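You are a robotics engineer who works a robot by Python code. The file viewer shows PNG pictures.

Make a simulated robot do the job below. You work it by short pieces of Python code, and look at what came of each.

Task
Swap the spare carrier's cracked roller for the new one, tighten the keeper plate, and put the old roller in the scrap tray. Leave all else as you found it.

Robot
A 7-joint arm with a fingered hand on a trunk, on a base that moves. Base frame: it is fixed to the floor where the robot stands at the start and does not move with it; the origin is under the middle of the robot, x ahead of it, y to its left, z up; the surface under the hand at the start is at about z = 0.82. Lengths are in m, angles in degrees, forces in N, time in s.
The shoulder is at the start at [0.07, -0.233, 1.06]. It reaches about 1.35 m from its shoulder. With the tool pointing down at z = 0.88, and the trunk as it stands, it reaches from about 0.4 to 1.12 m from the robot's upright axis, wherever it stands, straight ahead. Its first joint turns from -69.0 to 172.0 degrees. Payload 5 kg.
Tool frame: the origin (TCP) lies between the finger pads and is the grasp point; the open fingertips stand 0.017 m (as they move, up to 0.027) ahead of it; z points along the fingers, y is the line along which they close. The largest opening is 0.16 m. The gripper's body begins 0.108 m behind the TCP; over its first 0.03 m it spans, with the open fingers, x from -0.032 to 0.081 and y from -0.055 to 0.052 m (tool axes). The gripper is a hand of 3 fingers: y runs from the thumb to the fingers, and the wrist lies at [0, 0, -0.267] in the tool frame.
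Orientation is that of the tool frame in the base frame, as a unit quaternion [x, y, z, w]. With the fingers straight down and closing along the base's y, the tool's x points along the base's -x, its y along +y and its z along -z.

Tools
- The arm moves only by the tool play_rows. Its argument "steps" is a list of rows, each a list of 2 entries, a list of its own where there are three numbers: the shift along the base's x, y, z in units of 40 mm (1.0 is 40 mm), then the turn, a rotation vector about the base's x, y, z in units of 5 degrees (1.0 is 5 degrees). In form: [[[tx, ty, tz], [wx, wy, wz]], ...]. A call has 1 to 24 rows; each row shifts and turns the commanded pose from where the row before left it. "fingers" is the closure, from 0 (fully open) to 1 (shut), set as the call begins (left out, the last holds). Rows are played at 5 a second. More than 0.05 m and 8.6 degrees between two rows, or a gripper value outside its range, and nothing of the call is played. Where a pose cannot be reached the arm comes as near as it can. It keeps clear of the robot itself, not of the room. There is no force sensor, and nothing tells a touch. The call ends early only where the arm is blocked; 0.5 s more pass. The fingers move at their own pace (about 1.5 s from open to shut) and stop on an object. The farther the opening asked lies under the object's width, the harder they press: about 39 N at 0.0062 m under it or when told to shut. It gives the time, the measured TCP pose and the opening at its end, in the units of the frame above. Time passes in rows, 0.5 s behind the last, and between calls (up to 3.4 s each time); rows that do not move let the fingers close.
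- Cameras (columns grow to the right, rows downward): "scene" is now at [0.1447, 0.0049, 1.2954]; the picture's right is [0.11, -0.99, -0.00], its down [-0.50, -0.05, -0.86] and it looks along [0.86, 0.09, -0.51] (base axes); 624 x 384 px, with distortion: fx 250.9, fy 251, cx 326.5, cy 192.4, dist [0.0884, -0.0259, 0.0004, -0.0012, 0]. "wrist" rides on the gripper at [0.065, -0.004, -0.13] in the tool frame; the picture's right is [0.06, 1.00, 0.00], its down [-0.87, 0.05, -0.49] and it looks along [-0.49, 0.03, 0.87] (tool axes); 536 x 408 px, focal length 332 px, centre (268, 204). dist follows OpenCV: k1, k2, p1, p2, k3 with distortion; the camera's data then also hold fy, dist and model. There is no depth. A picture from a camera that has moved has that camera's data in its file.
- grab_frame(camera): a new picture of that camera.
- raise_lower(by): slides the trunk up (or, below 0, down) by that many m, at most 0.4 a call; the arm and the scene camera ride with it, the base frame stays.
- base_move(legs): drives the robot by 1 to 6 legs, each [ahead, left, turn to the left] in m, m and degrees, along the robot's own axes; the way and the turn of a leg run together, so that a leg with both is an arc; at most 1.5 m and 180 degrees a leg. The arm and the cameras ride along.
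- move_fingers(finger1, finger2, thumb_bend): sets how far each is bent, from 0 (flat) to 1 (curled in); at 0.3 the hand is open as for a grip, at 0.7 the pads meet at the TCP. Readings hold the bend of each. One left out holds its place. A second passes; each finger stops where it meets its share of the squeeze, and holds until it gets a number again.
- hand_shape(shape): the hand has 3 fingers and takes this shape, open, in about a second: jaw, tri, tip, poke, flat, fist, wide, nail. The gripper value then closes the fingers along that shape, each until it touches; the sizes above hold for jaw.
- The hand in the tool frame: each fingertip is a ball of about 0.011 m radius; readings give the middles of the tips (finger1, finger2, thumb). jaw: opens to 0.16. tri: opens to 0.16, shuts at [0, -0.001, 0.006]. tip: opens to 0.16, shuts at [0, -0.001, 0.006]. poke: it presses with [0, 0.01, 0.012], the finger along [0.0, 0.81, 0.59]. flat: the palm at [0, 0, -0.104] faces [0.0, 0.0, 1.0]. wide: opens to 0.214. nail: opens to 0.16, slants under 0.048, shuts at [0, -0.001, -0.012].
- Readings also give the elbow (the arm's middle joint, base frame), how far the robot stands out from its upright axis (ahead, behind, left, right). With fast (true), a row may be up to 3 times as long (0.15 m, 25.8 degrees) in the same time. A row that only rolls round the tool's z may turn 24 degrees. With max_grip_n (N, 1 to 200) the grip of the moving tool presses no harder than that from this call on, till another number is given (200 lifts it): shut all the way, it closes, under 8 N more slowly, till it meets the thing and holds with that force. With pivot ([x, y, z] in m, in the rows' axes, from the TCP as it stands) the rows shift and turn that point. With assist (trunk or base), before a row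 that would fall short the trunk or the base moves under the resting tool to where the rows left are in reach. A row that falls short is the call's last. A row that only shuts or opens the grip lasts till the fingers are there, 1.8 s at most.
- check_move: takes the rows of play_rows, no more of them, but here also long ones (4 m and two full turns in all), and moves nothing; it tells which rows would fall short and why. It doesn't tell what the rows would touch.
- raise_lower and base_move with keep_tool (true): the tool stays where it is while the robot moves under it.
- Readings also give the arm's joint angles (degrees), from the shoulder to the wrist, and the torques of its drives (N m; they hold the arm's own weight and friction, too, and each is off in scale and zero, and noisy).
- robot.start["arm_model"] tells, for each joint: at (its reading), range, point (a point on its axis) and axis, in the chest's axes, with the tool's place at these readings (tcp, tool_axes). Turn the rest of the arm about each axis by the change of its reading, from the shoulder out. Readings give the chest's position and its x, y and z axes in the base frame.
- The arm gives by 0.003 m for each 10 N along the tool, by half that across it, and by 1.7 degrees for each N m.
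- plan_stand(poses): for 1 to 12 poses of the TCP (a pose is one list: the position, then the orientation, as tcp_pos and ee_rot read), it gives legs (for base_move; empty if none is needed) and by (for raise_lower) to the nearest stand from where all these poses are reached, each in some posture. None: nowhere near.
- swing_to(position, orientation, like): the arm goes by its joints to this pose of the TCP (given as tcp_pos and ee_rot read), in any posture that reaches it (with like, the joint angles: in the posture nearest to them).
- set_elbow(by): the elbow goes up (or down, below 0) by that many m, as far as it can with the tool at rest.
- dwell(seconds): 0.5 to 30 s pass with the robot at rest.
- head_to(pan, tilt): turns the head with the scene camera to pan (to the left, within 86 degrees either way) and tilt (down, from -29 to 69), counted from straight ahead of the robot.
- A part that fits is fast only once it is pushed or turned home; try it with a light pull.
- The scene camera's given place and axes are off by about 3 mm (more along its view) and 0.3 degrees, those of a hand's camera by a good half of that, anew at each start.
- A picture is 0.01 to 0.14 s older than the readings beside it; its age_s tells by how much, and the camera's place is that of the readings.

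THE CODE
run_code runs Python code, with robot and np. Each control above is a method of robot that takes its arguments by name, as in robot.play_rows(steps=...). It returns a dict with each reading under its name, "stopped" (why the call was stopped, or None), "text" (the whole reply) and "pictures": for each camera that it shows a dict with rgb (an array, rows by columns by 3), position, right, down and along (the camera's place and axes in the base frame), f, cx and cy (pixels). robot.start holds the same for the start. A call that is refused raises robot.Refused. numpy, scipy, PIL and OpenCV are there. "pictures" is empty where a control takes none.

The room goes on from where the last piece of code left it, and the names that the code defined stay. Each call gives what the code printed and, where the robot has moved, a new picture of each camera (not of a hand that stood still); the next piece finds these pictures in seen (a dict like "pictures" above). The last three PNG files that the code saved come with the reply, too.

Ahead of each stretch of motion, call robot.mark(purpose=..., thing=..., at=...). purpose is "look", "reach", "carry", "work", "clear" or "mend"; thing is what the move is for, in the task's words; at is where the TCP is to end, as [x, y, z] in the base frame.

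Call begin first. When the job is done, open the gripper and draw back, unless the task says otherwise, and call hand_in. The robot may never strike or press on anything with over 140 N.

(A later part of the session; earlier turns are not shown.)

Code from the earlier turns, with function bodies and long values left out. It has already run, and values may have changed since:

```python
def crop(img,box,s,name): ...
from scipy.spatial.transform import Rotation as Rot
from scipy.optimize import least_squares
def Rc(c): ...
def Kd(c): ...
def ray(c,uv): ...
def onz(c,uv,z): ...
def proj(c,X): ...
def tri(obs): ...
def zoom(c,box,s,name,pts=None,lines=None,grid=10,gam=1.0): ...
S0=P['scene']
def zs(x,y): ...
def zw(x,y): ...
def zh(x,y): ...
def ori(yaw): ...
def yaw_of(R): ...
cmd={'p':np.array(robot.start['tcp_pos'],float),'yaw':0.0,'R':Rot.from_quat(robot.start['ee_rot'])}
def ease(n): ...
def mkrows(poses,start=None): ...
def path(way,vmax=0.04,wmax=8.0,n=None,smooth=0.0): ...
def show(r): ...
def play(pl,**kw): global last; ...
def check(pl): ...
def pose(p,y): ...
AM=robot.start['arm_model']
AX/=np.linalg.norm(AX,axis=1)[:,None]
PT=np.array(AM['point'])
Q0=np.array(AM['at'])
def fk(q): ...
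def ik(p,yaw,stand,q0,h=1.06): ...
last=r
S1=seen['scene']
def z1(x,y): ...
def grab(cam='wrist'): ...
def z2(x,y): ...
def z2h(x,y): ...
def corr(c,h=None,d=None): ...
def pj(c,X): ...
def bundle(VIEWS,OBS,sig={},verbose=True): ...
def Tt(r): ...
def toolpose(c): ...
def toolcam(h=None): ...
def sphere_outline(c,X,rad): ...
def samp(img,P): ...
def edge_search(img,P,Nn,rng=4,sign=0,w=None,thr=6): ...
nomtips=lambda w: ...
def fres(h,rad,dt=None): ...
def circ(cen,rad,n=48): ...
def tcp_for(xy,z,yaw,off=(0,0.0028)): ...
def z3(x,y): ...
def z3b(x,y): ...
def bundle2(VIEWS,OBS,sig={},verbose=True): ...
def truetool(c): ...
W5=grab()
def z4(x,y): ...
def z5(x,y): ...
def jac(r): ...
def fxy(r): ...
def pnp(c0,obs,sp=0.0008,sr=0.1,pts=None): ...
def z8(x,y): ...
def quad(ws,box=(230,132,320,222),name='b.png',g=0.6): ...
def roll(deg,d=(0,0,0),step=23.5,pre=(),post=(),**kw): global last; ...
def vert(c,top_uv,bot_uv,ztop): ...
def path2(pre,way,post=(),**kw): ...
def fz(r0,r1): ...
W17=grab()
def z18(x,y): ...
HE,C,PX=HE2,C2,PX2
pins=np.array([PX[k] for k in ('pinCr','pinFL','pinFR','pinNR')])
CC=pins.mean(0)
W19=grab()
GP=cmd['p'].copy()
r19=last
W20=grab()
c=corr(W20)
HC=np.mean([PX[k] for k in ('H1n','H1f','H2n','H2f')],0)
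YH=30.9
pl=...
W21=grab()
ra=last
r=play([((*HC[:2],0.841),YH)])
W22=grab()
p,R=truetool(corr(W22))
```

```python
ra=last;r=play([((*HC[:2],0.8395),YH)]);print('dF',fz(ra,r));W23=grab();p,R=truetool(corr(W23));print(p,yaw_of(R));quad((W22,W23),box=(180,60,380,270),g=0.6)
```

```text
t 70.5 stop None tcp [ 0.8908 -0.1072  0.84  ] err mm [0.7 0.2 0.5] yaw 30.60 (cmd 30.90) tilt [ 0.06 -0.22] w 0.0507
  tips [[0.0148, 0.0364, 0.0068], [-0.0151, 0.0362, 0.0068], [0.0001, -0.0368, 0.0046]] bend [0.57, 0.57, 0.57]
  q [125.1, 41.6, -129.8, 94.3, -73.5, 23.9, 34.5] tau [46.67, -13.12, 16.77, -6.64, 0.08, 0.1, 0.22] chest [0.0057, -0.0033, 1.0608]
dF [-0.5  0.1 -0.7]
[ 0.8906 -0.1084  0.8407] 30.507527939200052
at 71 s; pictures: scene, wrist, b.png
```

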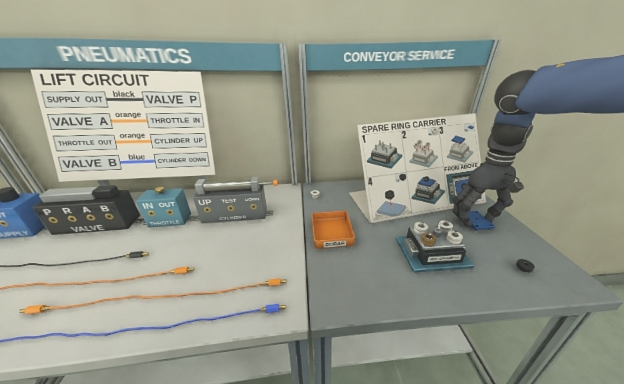

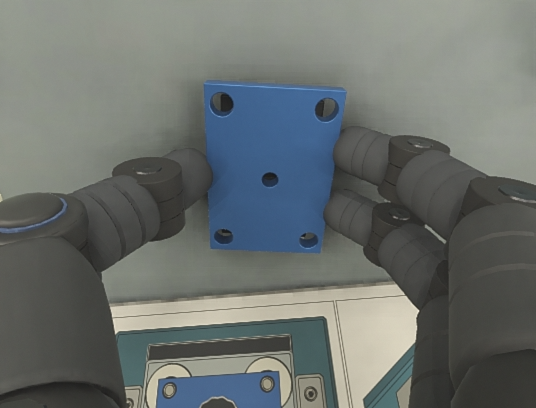

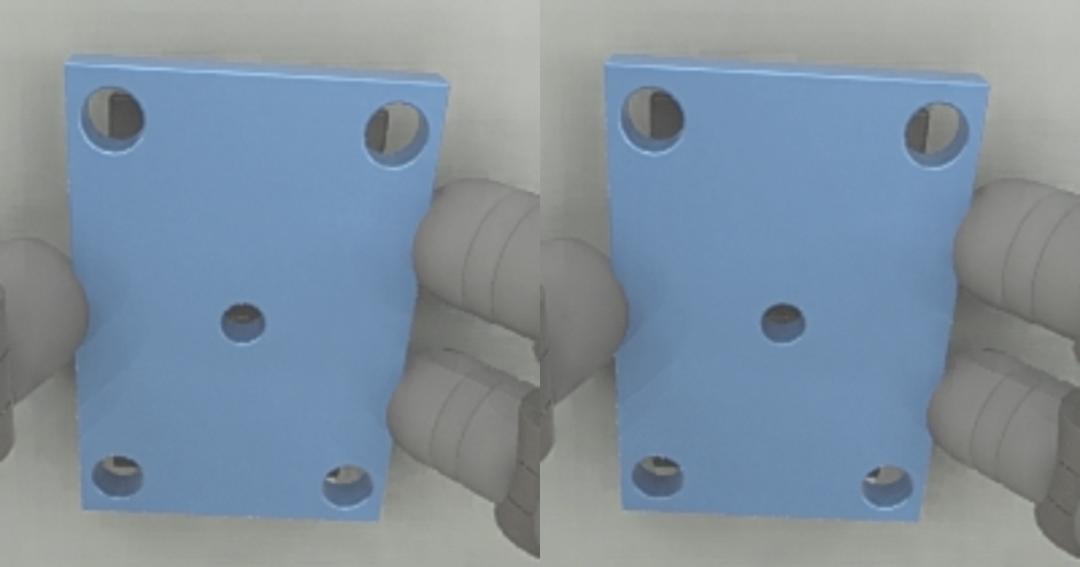

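```python
ZH=0.8405;HP=cmd['p'].copy()
zoom(W20,(60,130,230,260),7,'a.png',gam=0.6);zoom(W20,(310,110,480,290),6,'b.png',gam=0.6)
S23=grab('scene');zoom(S23,(395,195,505,275),10,'c.png')
```

```text
at 71 s; pictures: a.png, b.png, c.png
```

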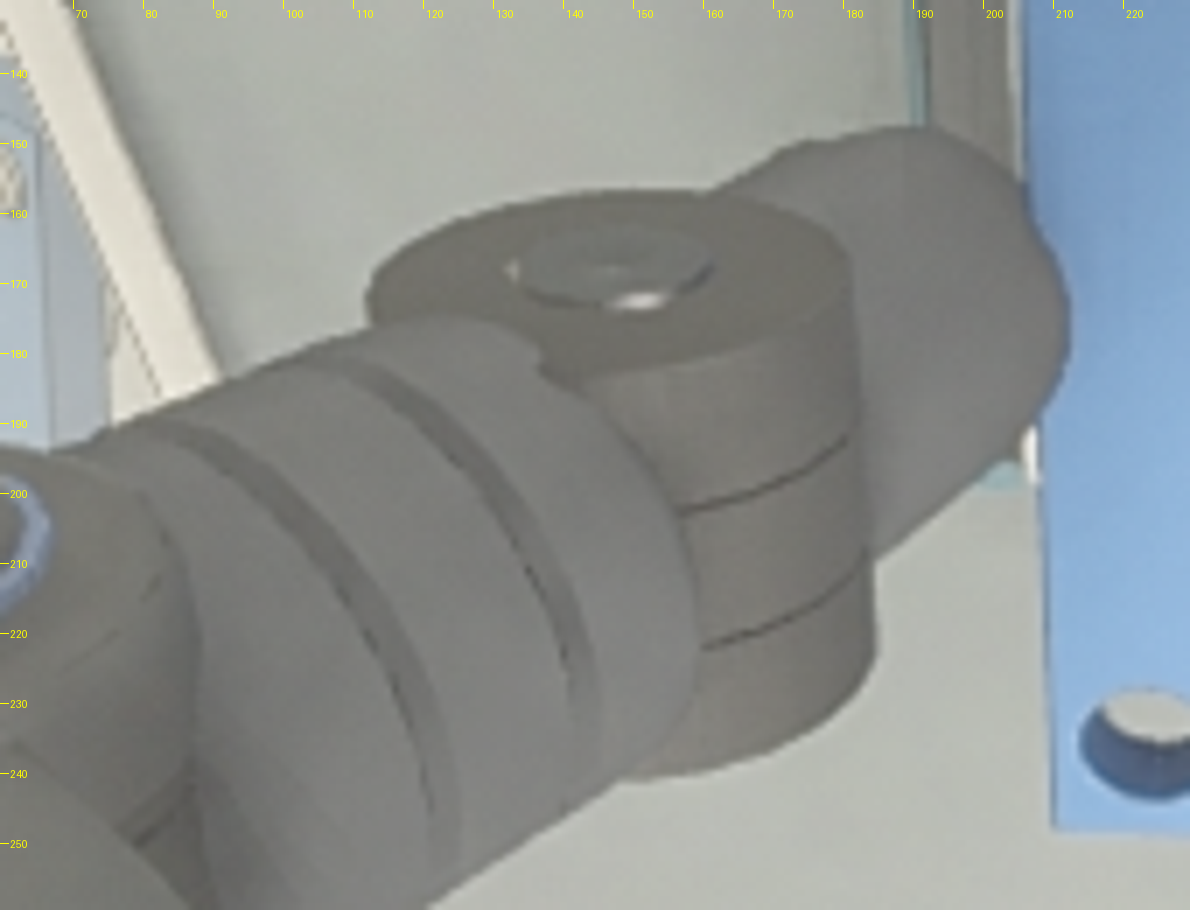

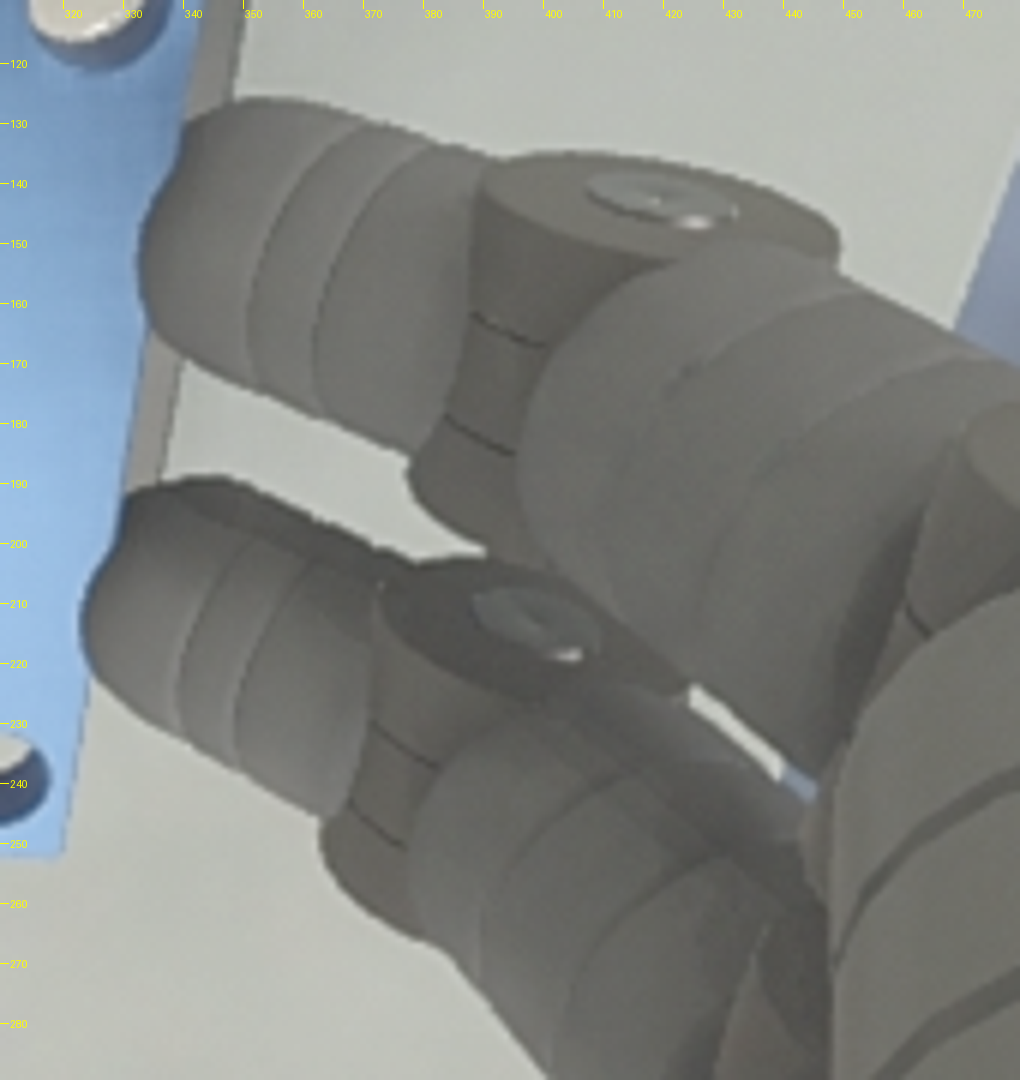

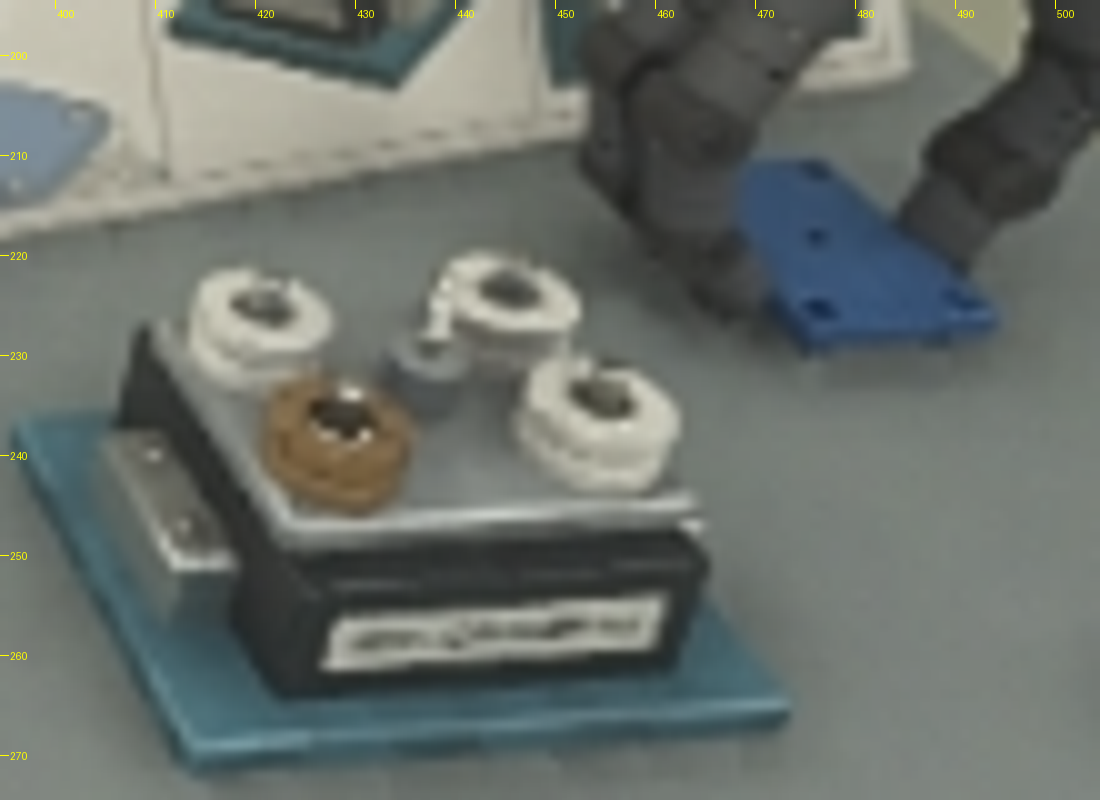

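```python
tc=toolcam(HE)
def onx(c,uv,x):
    o,v=ray(c,uv);return o+v*(x-o[0])/v[0]
for x in (0.011,0.013): print('thumb knuckle',onx(tc,(146.5,169.5),x),'f1',onx(tc,(418.5,143.5),x+0.015),'f2',onx(tc,(398.5,214.5),x-0.015))
print('nut grip: thumb',onx(tc,(184,169),0.012),'f1',onx(tc,(378,141),0.027))
# clearance in carrier frame
def cyl_d(Pn,cx,cy,r,zt):
    dr=np.hypot(Pn[:,0]-cx,Pn[:,1]-cy)-r;dz=Pn[:,2]-zt
    return np.where((dr>0)&(dz>0),np.hypot(dr,dz),np.maximum(dr,dz))
obst=[(*pins[i,:2],0.016,0.898) for i in (1,2,3)]+[(*pins[i,:2],0.004,0.9076) for i in (1,2,3)]+[(*CC[:2],0.009,0.899),(*CC[:2],0.003,0.9217)]
def clear(yaw,op,zt=0.900,slant=50):
    R=ori(yaw);p=np.r_[pins[0,:2],zt]-R.apply([0,0.003,0]);out=[]
    t=np.linspace(0,0.03,16)[:,None];a=np.radians(slant)
    for tip,sg,r in (([0.015,0.0245+op,0.0063],1,0.0105),([-0.015,0.0245+op,0.0063],1,0.0105),([0,-0.0246-op,0.005],-1,0.0118)):
        Pn=p+R.apply(np.array(tip)+t*np.array([0,sg*np.cos(a),-np.sin(a)]))
        out.append(min(cyl_d(Pn,*o).min() for o in obst)-r)
    return np.round(np.array(out)*1e3,1)
for y in (0,10,15,20,25,30,35,40,160,165,170,175,180): print(y,clear(y,0),clear(y,0.005))
```

```text
thumb knuckle [ 0.011  -0.046  -0.0166] f1 [ 0.026   0.0534 -0.0137] f2 [-0.004   0.0534 -0.0145]
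thumb knuckle [ 0.013  -0.0445 -0.0209] f1 [ 0.028   0.0503 -0.0199] f2 [-0.002   0.0517 -0.0179]
nut grip: thumb [ 0.012  -0.0322 -0.0165] f1 [ 0.027   0.0373 -0.0166]
0 [24.2 -5.8 10.6] [24.4 -5.2  8.6]
10 [27.7 -1.8  5.9] [28.6  0.   3. ]
15 [29.4  0.4  4.1] [30.5  2.7  0.8]
20 [30.9  2.7  2.8] [32.3  5.3 -0.8]
25 [32.4  5.   1.9] [34.1  8.  -1.8]
30 [33.8  7.3  0.4] [35.7 10.6 -2.2]
35 [35.   9.5 -2.4] [37.2 13.1 -2.5]
40 [36.2 11.8 -5.1] [38.6 15.6 -5.4]
160 [ 9.2 36.1 -1.5] [ 8.7 37.8 -1.6]
165 [ 6.9 34.7  1.1] [ 6.3 35.   1.3]
170 [ 4.6 32.9  3.6] [ 4.2 31.8  4.1]
175 [ 2.4 29.8  6. ] [ 2.5 28.4  6.9]
180 [ 0.2 26.7  8.4] [ 1.3 25.   9.6]
at 71 s; pictures: none, as the robot has not moved
```

```python
YR=22.0;OFFR=(-0.0005,0.003)
gR=tcp_for(pins[0,:2],0.900,YR,OFFR)
p0=cmd['p'].copy()
pl=path2([(p0+[0,0,0.001],YH),(p0+[0,0,0.005],YH),(p0+[0,0,0.018],YH)],[(p0+[-0.005,0.003,0.055],YH),((0.83,-0.075,0.95),28),((0.72,-0.014,0.968),24),((*gR[:2],0.95),YR)]);print(len(pl))
robot.mark(purpose='reach',thing="cracked roller",at=gR.tolist())
r=play(pl,fingers=0.58);W24=grab();c=corr(W24);p,R=truetool(c);print(p,yaw_of(R))
zoom(W24,(120,40,380,260),4,'a.png',pts=pj(c,np.array([PX[k] for k in PX if k[0] in 'ps'])),gam=0.75)
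S24=grab('scene');zoom(S24,(440,190,520,245),12,'b.png')
```

```text
13
t 73.5 stop None tcp [0.6646 0.0131 0.9488] err mm [-1.9 -0.1 -1.2] yaw 21.79 (cmd 22.00) tilt [ 0.25 -0.07] w 0.0661
  tips [[0.015, 0.044, 0.0063], [-0.0149, 0.0441, 0.0053], [0.0001, -0.0451, 0.0046]] bend [0.53, 0.53, 0.54]
  q [138.5, 36.9, -122.3, 120.3, -71.0, 31.5, 73.8] tau [38.04, -11.64, 14.92, -9.76, 0.04, 0.1, 0.19] chest [0.0049, -0.0029, 1.0592]
[0.6656 0.0122 0.9493] 21.84544856258861
at 74 s; pictures: scene, wrist, a.png, b.png
```

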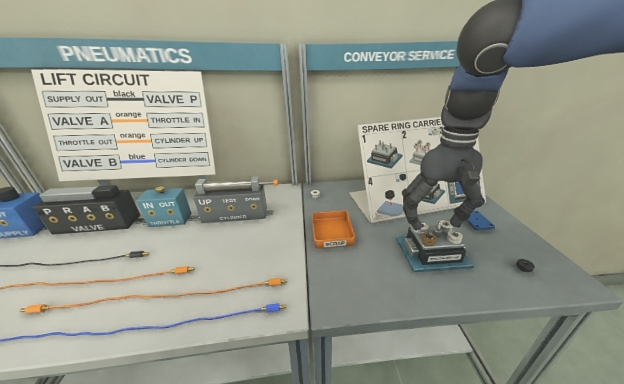

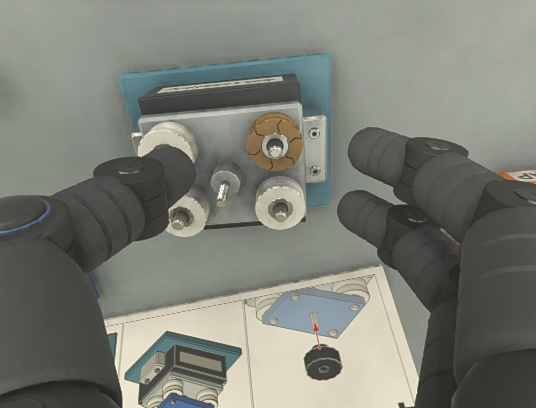

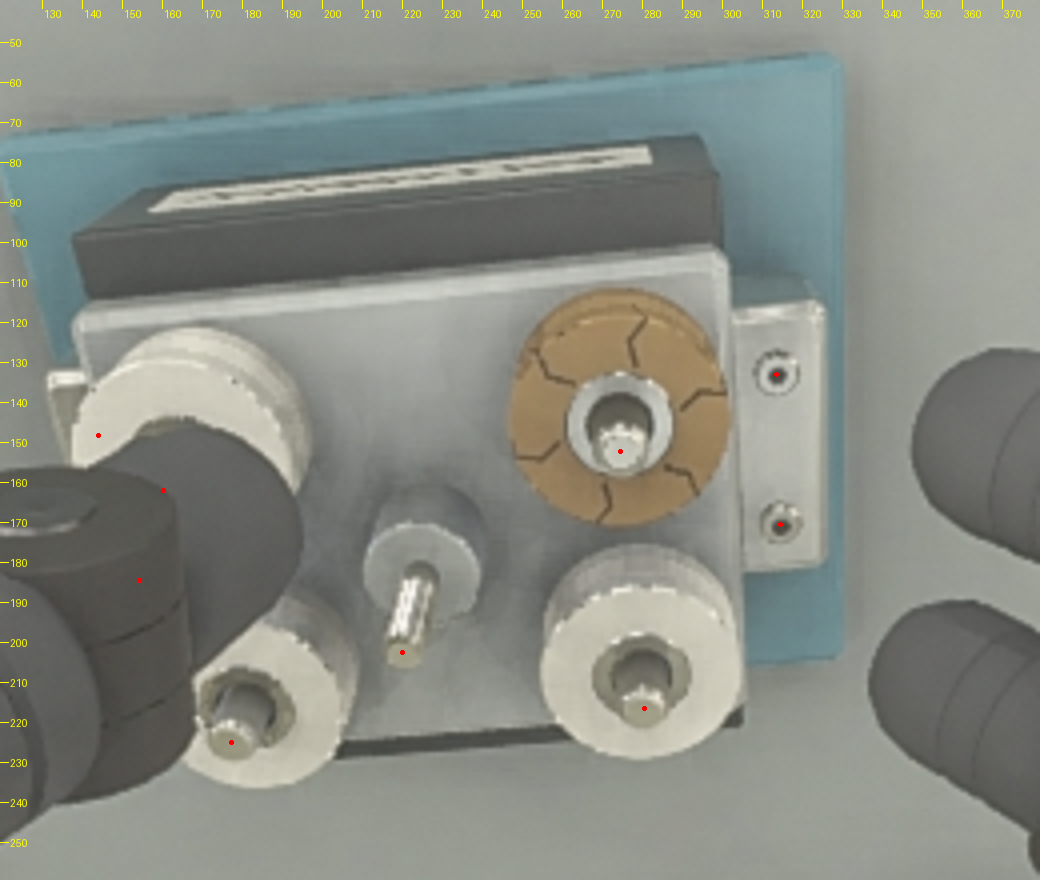

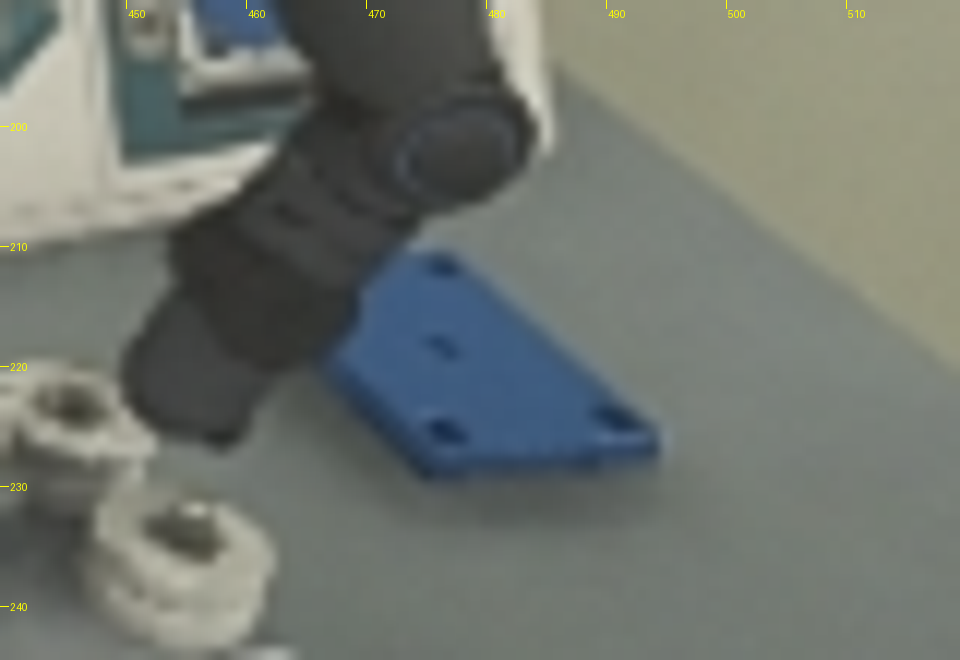

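```python
def z24(x,y): return np.array((120+x/4-.5,40+y/4-.5))
o24=dict(pinCr=z24(621,452),pinFL=z24(644,709),pinFR=z24(231,742),stud=z24(403,654),sL1=z24(776,374),sL2=z24(781,525))
c24=pnp(W24,o24,sp=0.0015,sr=0.15)
L=[pj(c24,circ(np.r_[p[:2],z],0.016)) for p in pins[:3] for z in (0.898,0.882)]+[pj(c24,circ(np.r_[CC[:2],z],0.009)) for z in (0.899,0.882)]+[pj(c24,circ(np.r_[p[:2],0.898],rr)) for p in pins[:2] for rr in (0.0075,0.0046)]
zoom(W24,(160,100,320,245),7,'a.png',lines=L)
zoom(W24,(240,105,310,180),14,'b.png')
```

```text
pnp d [ 0.03 -0.23 -0.12] [0.05 0.   0.04] res 0.24 tool [0.6656 0.0122 0.9492] yaw 21.89 [ 0.11 -0.02] stud in tool [-26.92 -24.62  27.52]
at 74 s; pictures: a.png, b.png
```

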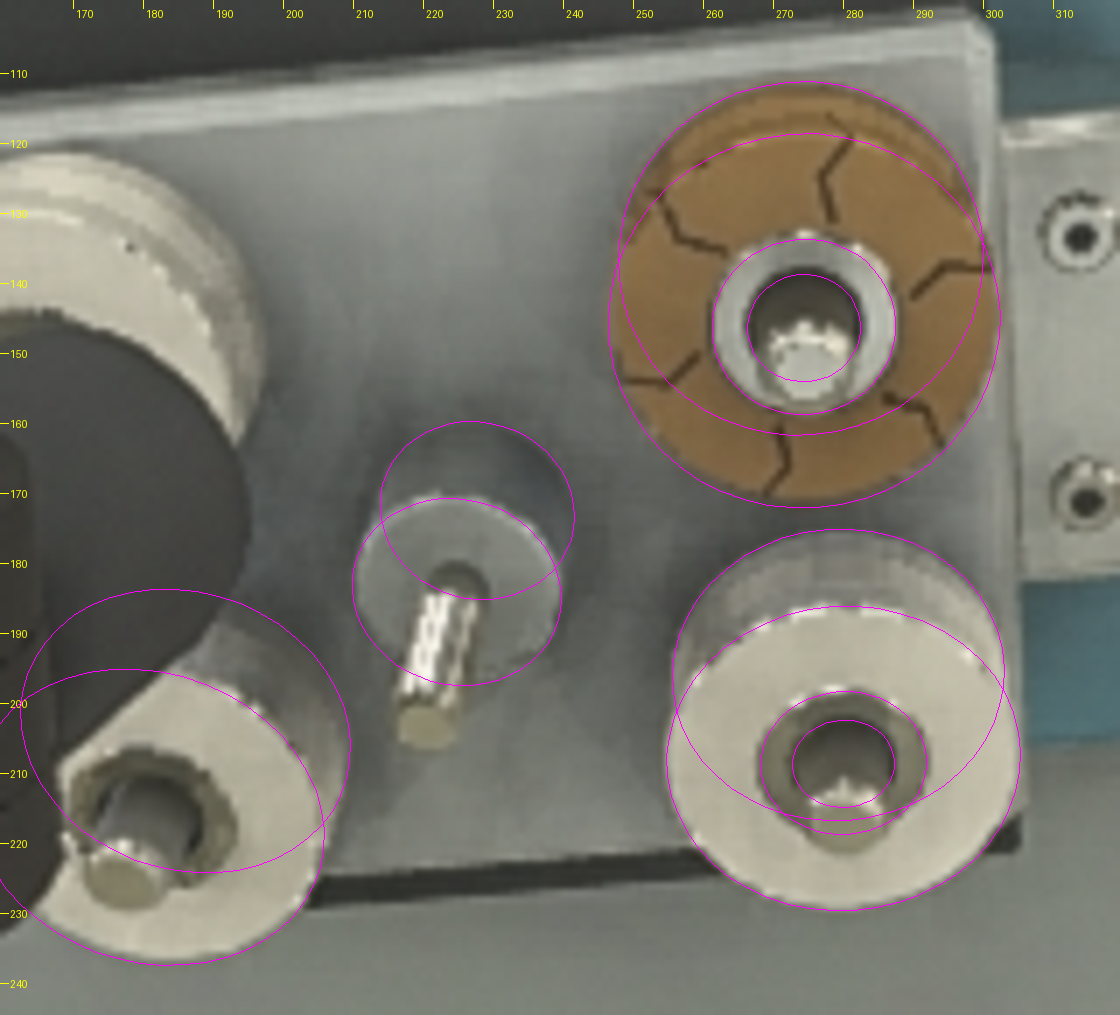

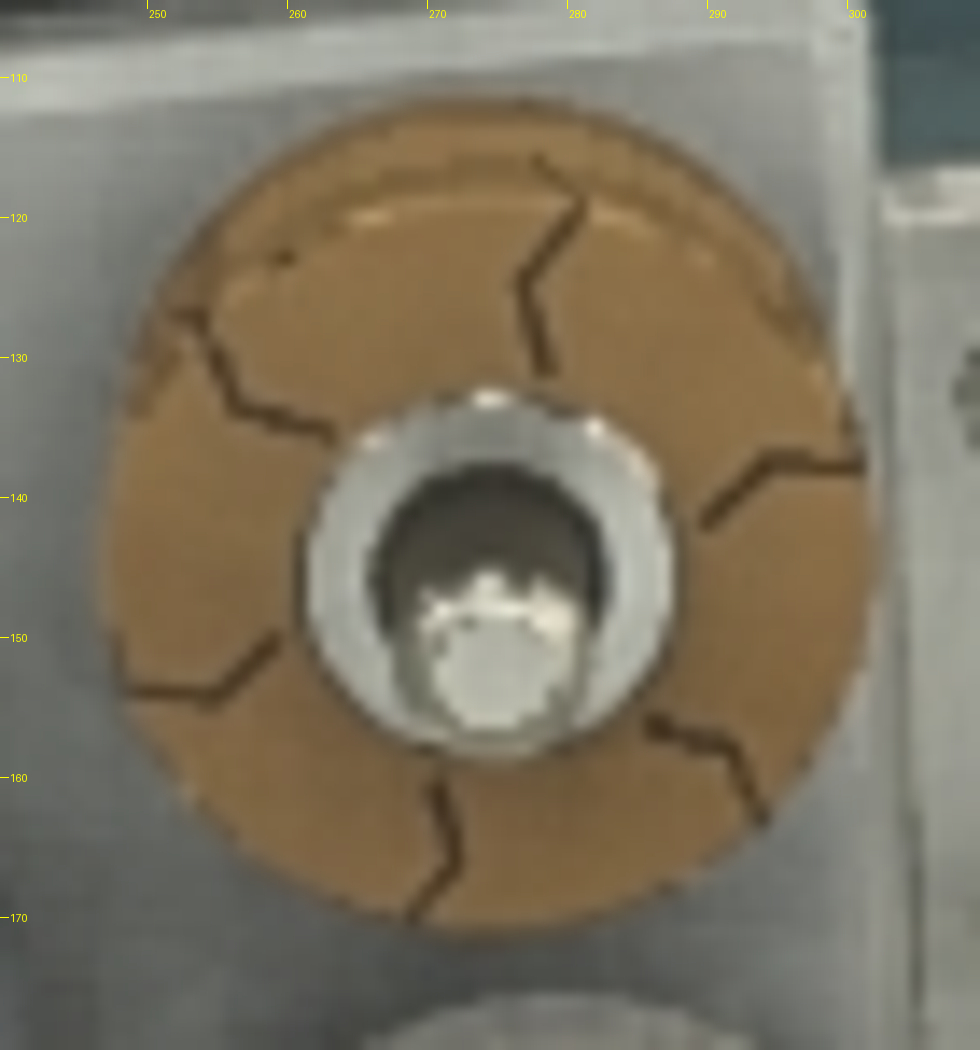

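```python
g=gR+[0.0005,0.0007,-0.0005]
r=play(path([(g,YR)],vmax=0.013),fingers=0.78);print(fxy(r));W25=grab();c=corr(W25);p,R=truetool(c);print(p,yaw_of(R))
zoom(W25,(120,40,400,300),4,'a.png',pts=pj(c,np.array([PX[k] for k in PX if k[0] in 'ps'])),gam=0.75)
```

```text
t 75.2 stop None tcp [0.6681 0.015  0.8987] err mm [ 1.1  1.1 -0.8] yaw 21.90 (cmd 22.00) tilt [0.11 0.02] w 0.035
  tips [[0.0148, 0.0272, 0.0058], [-0.0148, 0.0276, 0.0058], [-0.0003, -0.0289, 0.0053]] bend [0.61, 0.61, 0.62]
  q [134.7, 37.0, -123.5, 121.6, -68.6, 27.0, 75.3] tau [39.74, -10.43, 14.7, -8.01, 0.11, 0.07, 0.2] chest [0.005, -0.0028, 1.059]
[-0.   0.1]
[0.6671 0.0139 0.9002] 21.880851565986294
at 75 s; pictures: scene, wrist, a.png
```

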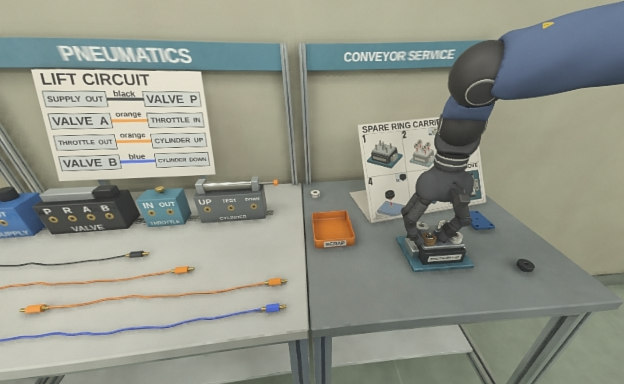

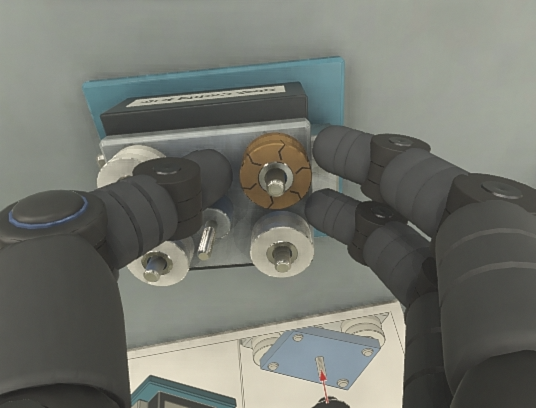

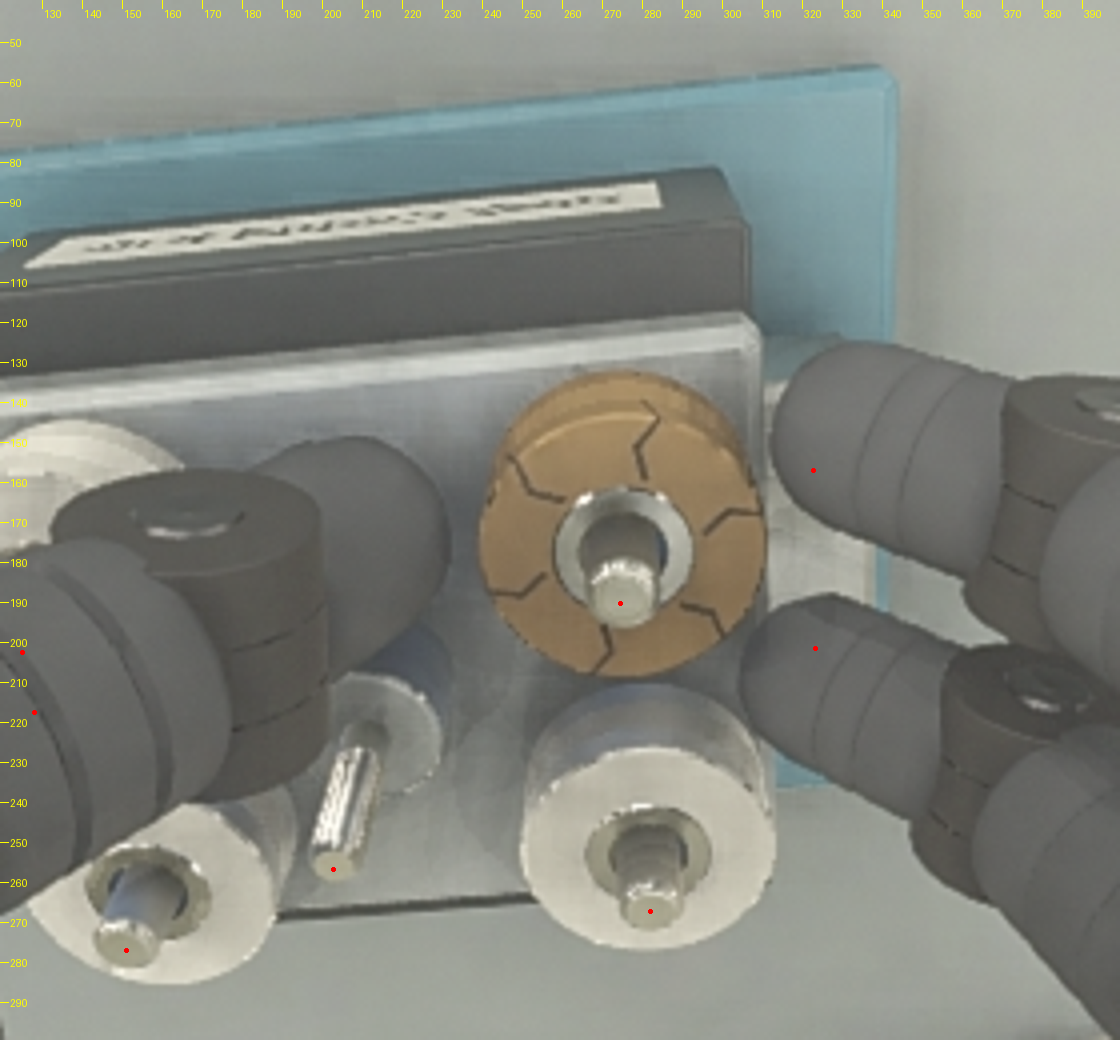

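```python
def z25(x,y): return np.array((120+x/4-.5,40+y/4-.5))
c25=pnp(W25,dict(pinCr=z25(622,604),pinFL=z25(652,912),pinFR=z25(128,949),stud=z25(333,868)),sp=0.0012,sr=0.12)
ra=last;r=play([(cmd['p'],YR)],fingers=1.0,max_grip_n=20);print(fxy(r),fz(ra,r));W26=grab();GR=cmd['p'].copy()
zoom(W26,(120,40,400,300),4,'a.png',gam=0.75)
zoom(W17,(100,270,240,390),7,'b.png');zoom(W5,(125,305,300,408),6,'c.png')
```

```text
pnp d [-0.01  0.11  0.  ] [-0.12 -0.05  0.05] res 0.3 tool [0.6672 0.0138 0.9002] yaw 21.93 [ 0.14 -0.08] stud in tool [-24.89 -25.63 -21.42]
t 76.4 stop None tcp [0.6683 0.0147 0.8983] err mm [ 1.3  0.8 -1.2] yaw 21.90 (cmd 22.00) tilt [0.11 0.02] w 0.0243
  tips [[0.0153, 0.0221, 0.0054], [-0.015, 0.0197, 0.0047], [0.0004, -0.0221, 0.0044]] bend [0.64, 0.66, 0.64]
  q [134.7, 37.1, -123.5, 121.6, -68.6, 26.9, 75.3] tau [40.25, -10.56, 16.01, -8.19, 0.54, 0.18, 0.13] chest [0.0052, -0.0029, 1.059]
[-0.6  1.4] [-0.6  1.3  1.5]
at 76 s; pictures: scene, wrist, a.png, b.png, c.png
```

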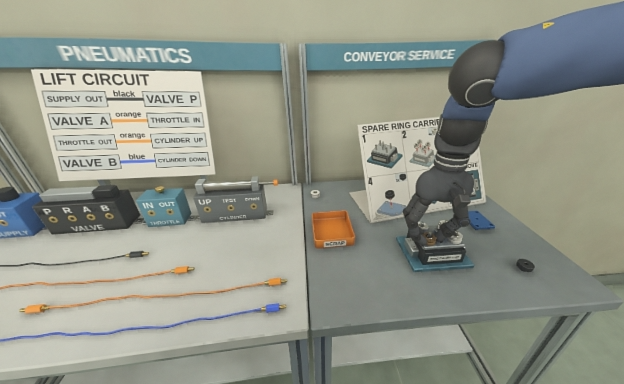

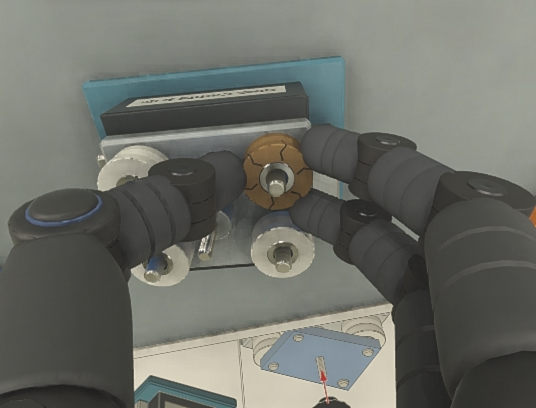

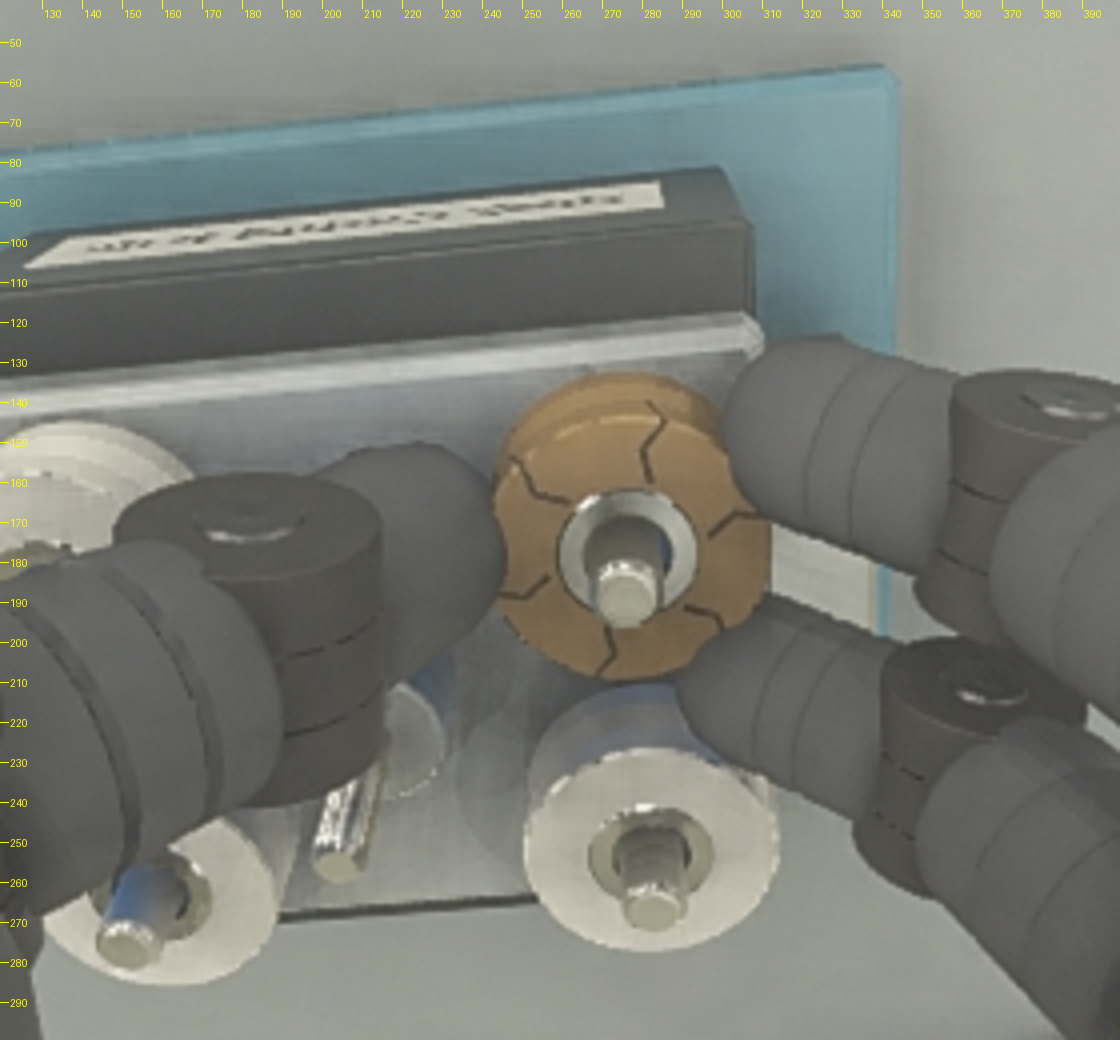

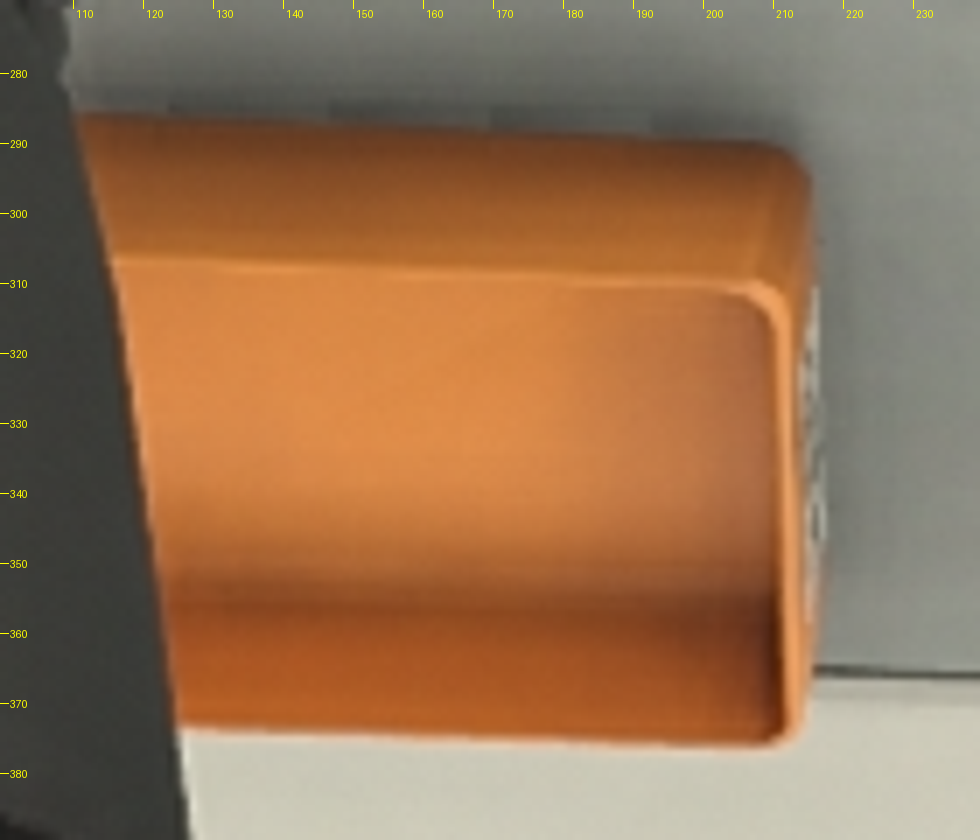

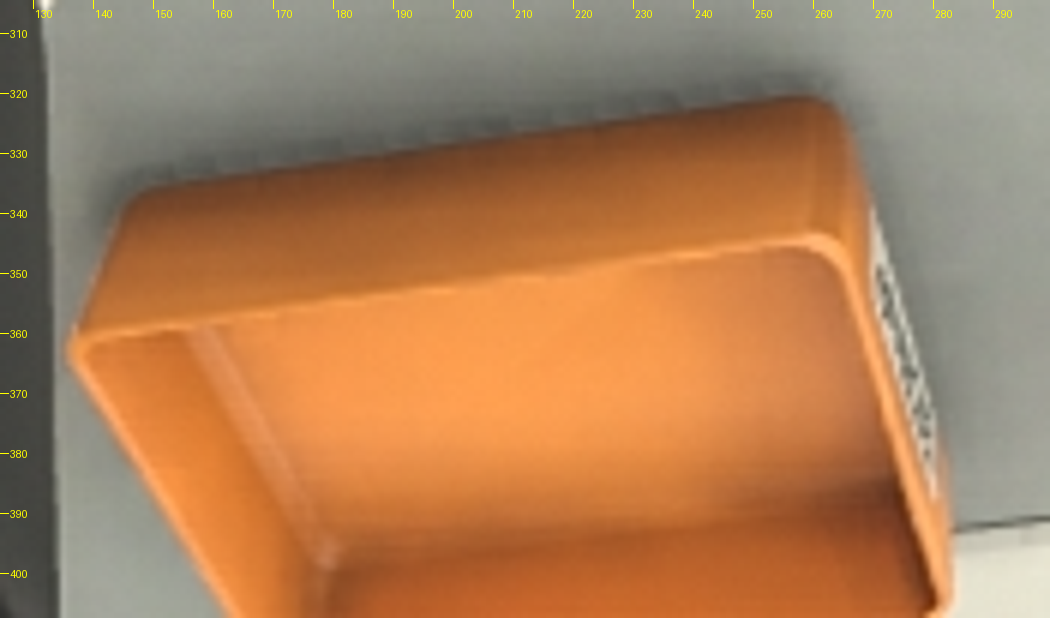

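```python
zb=lambda x,y:np.array((100+x/7-.5,270+y/7-.5));zc=lambda x,y:np.array((125+x/6-.5,305+y/6-.5));zt_=lambda x,y:np.array((215+x/12-.5,185+y/12-.5))
bo=onz(C['W5'],zc(135,190),0.823);print('bottom corner',bo, 'height',least_squares(lambda z:pj(C['W5'],np.r_[bo[:2],z])[0]-zc(72,340),[0.85]).x)
for z in (0.853,):
    T=[onz(C['W5'],zc(64,343),z),onz(C['W5'],zc(838,233),z),onz(C['W5'],zc(950,605),z),onz(C['W17'],zb(780,283),z),onz(C['W17'],zb(798,742),z)]
    print(np.array(T))
    Ts=np.array([onz(S0,zt_(*p),z) for p in ((170,463),(622,345),(748,645),(242,803))]);print(Ts,Ts.mean(0))
# scene camera bias from known points
for k,uv in (('pinCr',zs(413,346)),('pinNR',zs(668,273)),('pinFL',zs(322,243))): print(k,onz(S0,uv,PX[k][2])-PX[k])
print('new',onz(S0,zt_(194,189),0.839))
zoom(S23,(290,170,350,215),14,'a.png')
print('card TL',tri([(S0,np.array((263.,125.))),(S1,np.array((359.,124.)))]))
# card plane from wrist view W1 and scene
blw=onz(C['W1'],(370,176),0.823);print('card bl',blw, onz(C['W1'],(89,258),0.823))
print('card TL2',tri([(S0,np.array((263.,125.))),(C['W1'],np.array((436.,345.)))]))
o,v=ray(S0,(263,125))
for t in np.arange(0.8,1.0,0.025):
    X_=o+v*t;print(X_,pj(C['W1'],X_)[0])
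```

```text
bottom corner [0.7472 0.2562 0.823 ] height [0.8522]
[[0.7493 0.2558 0.853 ]
 [0.6403 0.1902 0.853 ]
 [0.5884 0.2793 0.853 ]
 [0.6414 0.19   0.853 ]
 [0.5875 0.2814 0.853 ]]
[[0.6951 0.3465 0.853 ]
 [0.7523 0.2556 0.853 ]
 [0.6435 0.1921 0.853 ]
 [0.5868 0.2814 0.853 ]] [0.6694 0.2689 0.853 ]
pinCr [0.0003 0.001  0.    ]
pinNR [0.0007 0.001  0.    ]
pinFL [0.0011 0.0018 0.    ]
new [0.8346 0.4063 0.839 ]
card TL (array([0.8447, 0.2628, 1.0953]), [array([0., 0.]), array([ 0., -0.])])
card bl [0.755  0.1804 0.823 ] [ 1.0279 -0.1453  0.823 ]
card TL2 (array([0.7919, 0.2168, 1.0803]), [array([11.2, 11.7]), array([51. , 45.3])])
[0.8698 0.272  1.0883] [483.819  466.4721]
[0.8924 0.2804 1.0818] [470.1958 470.9767]
[0.9151 0.2887 1.0753] [458.1199 474.9697]
[0.9378 0.2971 1.0689] [447.3417 478.5335]
[0.9604 0.3054 1.0624] [437.6629 481.7339]
[0.9831 0.3138 1.0559] [428.9233 484.6237]
[1.0057 0.3221 1.0495] [420.9926 487.246 ]
[1.0284 0.3305 1.043 ] [413.7634 489.6364]
at 76 s; pictures: a.png
```

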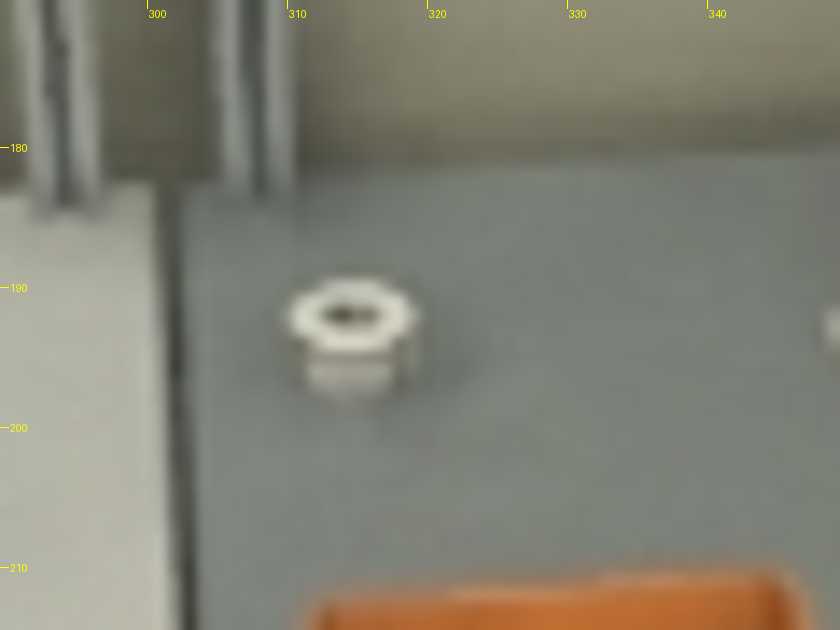

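```python
TC=np.array([0.6685,0.268]);YT=-59
gT=tcp_for(TC,0.8445,YT,(0,0.002))
pl=path2([(GR+[0,0,dz],YR) for dz in (0.002,0.007,0.015,0.025,0.036)],[(GR+[0,0.008,0.05],YR-3),((0.666,0.09,0.955),-5),((0.667,0.21,0.925),-45),((*gT[:2],0.89),YT),((*gT[:2],0.855),YT)],[((*gT[:2],0.848),YT),(gT,YT)],wmax=12);print(len(pl));check(pl)
robot.mark(purpose='carry',thing="cracked roller",at=gT.tolist())
r=play(pl);W27=grab();p,R=truetool(corr(W27));print(p,yaw_of(R))
```

```text
18
every row is in reach
fingertips at the last pose, as now bent (base frame): [[0.678, 0.292, 0.838], [0.692, 0.265, 0.839], [0.648, 0.257, 0.84]]
Traceback (most recent call last):
  File "code53", line 5, in <module>
    r=play(pl);W27=grab();p,R=truetool(corr(W27));print(p,yaw_of(R))
  File "code4", line 34, in play
    r=robot.play_rows(steps=mkrows(poses),**kw)
Refused: row 8 steps farther than a row can; nothing moved
at 76 s; pictures: scene, wrist
```

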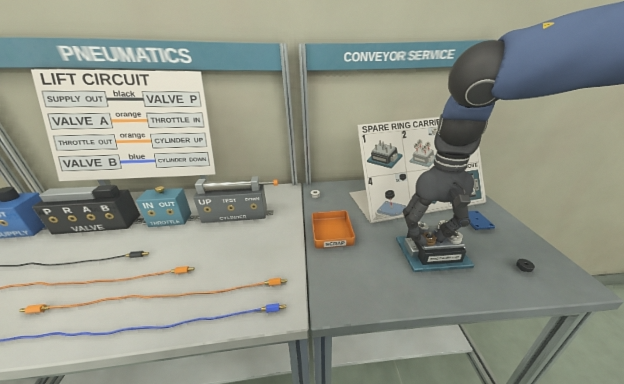

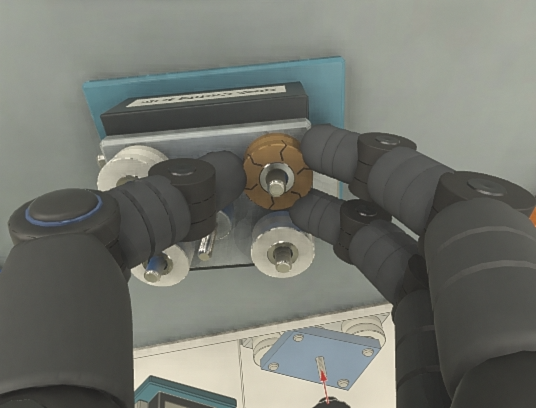

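```python
pl=path2([(GR+[0,0,dz],YR) for dz in (0.002,0.007,0.015,0.025,0.036)],[(GR+[0,0.008,0.05],YR-3),((0.666,0.09,0.955),-12),((0.667,0.21,0.925),-42),((*gT[:2],0.89),YT),((*gT[:2],0.855),YT)],[((*gT[:2],0.848),YT),(gT,YT)],wmax=8.3);print(len(pl))
r=play(pl);W27=grab();p,R=truetool(corr(W27));print(p,yaw_of(R))
```

```text
20
t 80.7 stop None tcp [0.6679 0.2662 0.8449] err mm [ 1.1 -0.8  0.4] yaw -58.92 (cmd -59.00) tilt [-0.41 -0.03] w 0.0237
  tips [[0.0153, 0.0221, 0.0054], [-0.015, 0.0197, 0.0047], [0.0002, -0.0213, 0.0041]] bend [0.64, 0.66, 0.65]
  q [119.6, 14.3, -112.5, 102.6, -69.6, 24.8, 163.9] tau [51.26, 3.18, 16.98, -7.34, 0.14, -0.02, 0.19] chest [0.0063, -0.001, 1.0596]
[0.6664 0.2668 0.845 ] -59.04016313738001
at 81 s; pictures: scene, wrist
```

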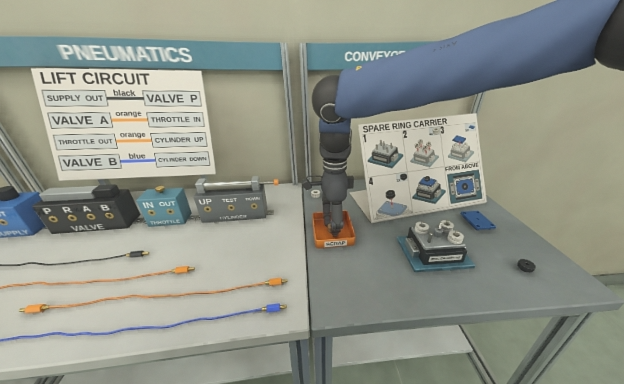

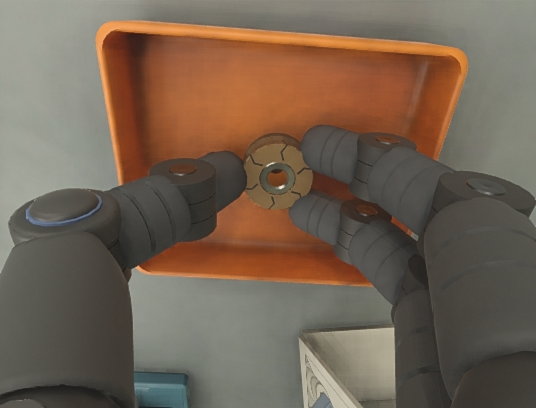

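```python
def chain(q,r):
    R=np.eye(3);t=np.zeros(3);Pp=[]
    for i in range(7):
        Pp.append(R@PT[i]+t);Ri=Rot.from_rotvec(AX[i]*np.radians(q[i]-Q0[i])).as_matrix();t=t+R@(PT[i]-Ri@PT[i]);R=R@Ri
    Pp.append(R@np.array(AM['tcp'])+t);return np.array(Pp)@np.array(r['chest axes'])+np.array(r['chest position'])
S27=grab('scene');print(chain(last['joint angles'],last));print(proj(S27,chain(last['joint angles'],last)[3:]))
print('post',onz(S23,(308,184),0.823))
NR0=np.array([0.834,0.405])
for z in (0.90,0.841):
  for seed in (np.array(last['joint angles']),):
    q,e=ik((*NR0,z),22,(0.0055,-0.003,17.9),seed);Pp=chain(q,last);print(np.round(q),e);print(Pp[3:])
    for TL in ((0.845,0.263,1.095),(0.89,0.28,1.082)):
        d=[]
        for a,b in ((Pp[3],Pp[4]),(Pp[4],Pp[5]),(Pp[5],Pp[7])):
            t=np.clip((TL-a)@(b-a)/((b-a)@(b-a)),0,1);d.append(np.linalg.norm(a+t*(b-a)-TL))
        print(np.round(d,3))
p0=cmd['p'].copy()
plN=path2([(p0+[0,0,-0.001],YT),(p0+[0,0,0.002],YT),(p0+[0,0,0.014],YT)],[(p0+[0.002,0.003,0.05],YT+5),((0.735,0.345,0.915),-18),((0.815,0.398,0.905),16),((0.834,0.403,0.892),YR)],wmax=8.3);print(len(plN));check(plN+[((0.835,0.402,0.841),YR)])
```

```text
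[[ 0.1127 -0.1152  1.0603]
 [ 0.1397 -0.1988  1.0604]
 [ 0.2877 -0.1946  1.141 ]
 [ 0.6364 -0.1482  1.3205]
 [ 0.6267  0.2602  1.2002]
 [ 0.6648  0.2701  1.1147]
 [ 0.6648  0.2697  1.0597]
 [ 0.6648  0.2688  0.848 ]]
[[659.6608   7.9423]
 [330.8277  98.1233]
 [333.1552 134.4408]
 [333.0213 156.7463]
 [332.5597 225.9916]]
post [0.9036 0.4721 0.823 ]
[ 120.   -7. -130.   61.  -66.   47.   63.] 0.00012694333987022292
[[0.5779 0.0429 1.3182]
 [0.7666 0.4135 1.2264]
 [0.8352 0.4072 1.1622]
 [0.8349 0.4072 1.1072]
 [0.8338 0.4074 0.8955]]
[0.204 0.159 0.145]
[0.23  0.16  0.139]
[ 116.   -5. -128.   62.  -66.   41.   63.] 0.00011179112846648
[[0.6004 0.0378 1.2811]
 [0.7732 0.4121 1.1743]
 [0.8349 0.4073 1.1032]
 [0.8346 0.4072 1.0482]
 [0.8335 0.4074 0.8365]]
[0.164 0.145 0.145]
[0.194 0.14  0.139]
15
every row is in reach
fingertips at the last pose, as now bent (base frame): [[0.813, 0.418, 0.835], [0.842, 0.427, 0.836], [0.843, 0.384, 0.837]]
at 81 s; pictures: scene, wrist
```

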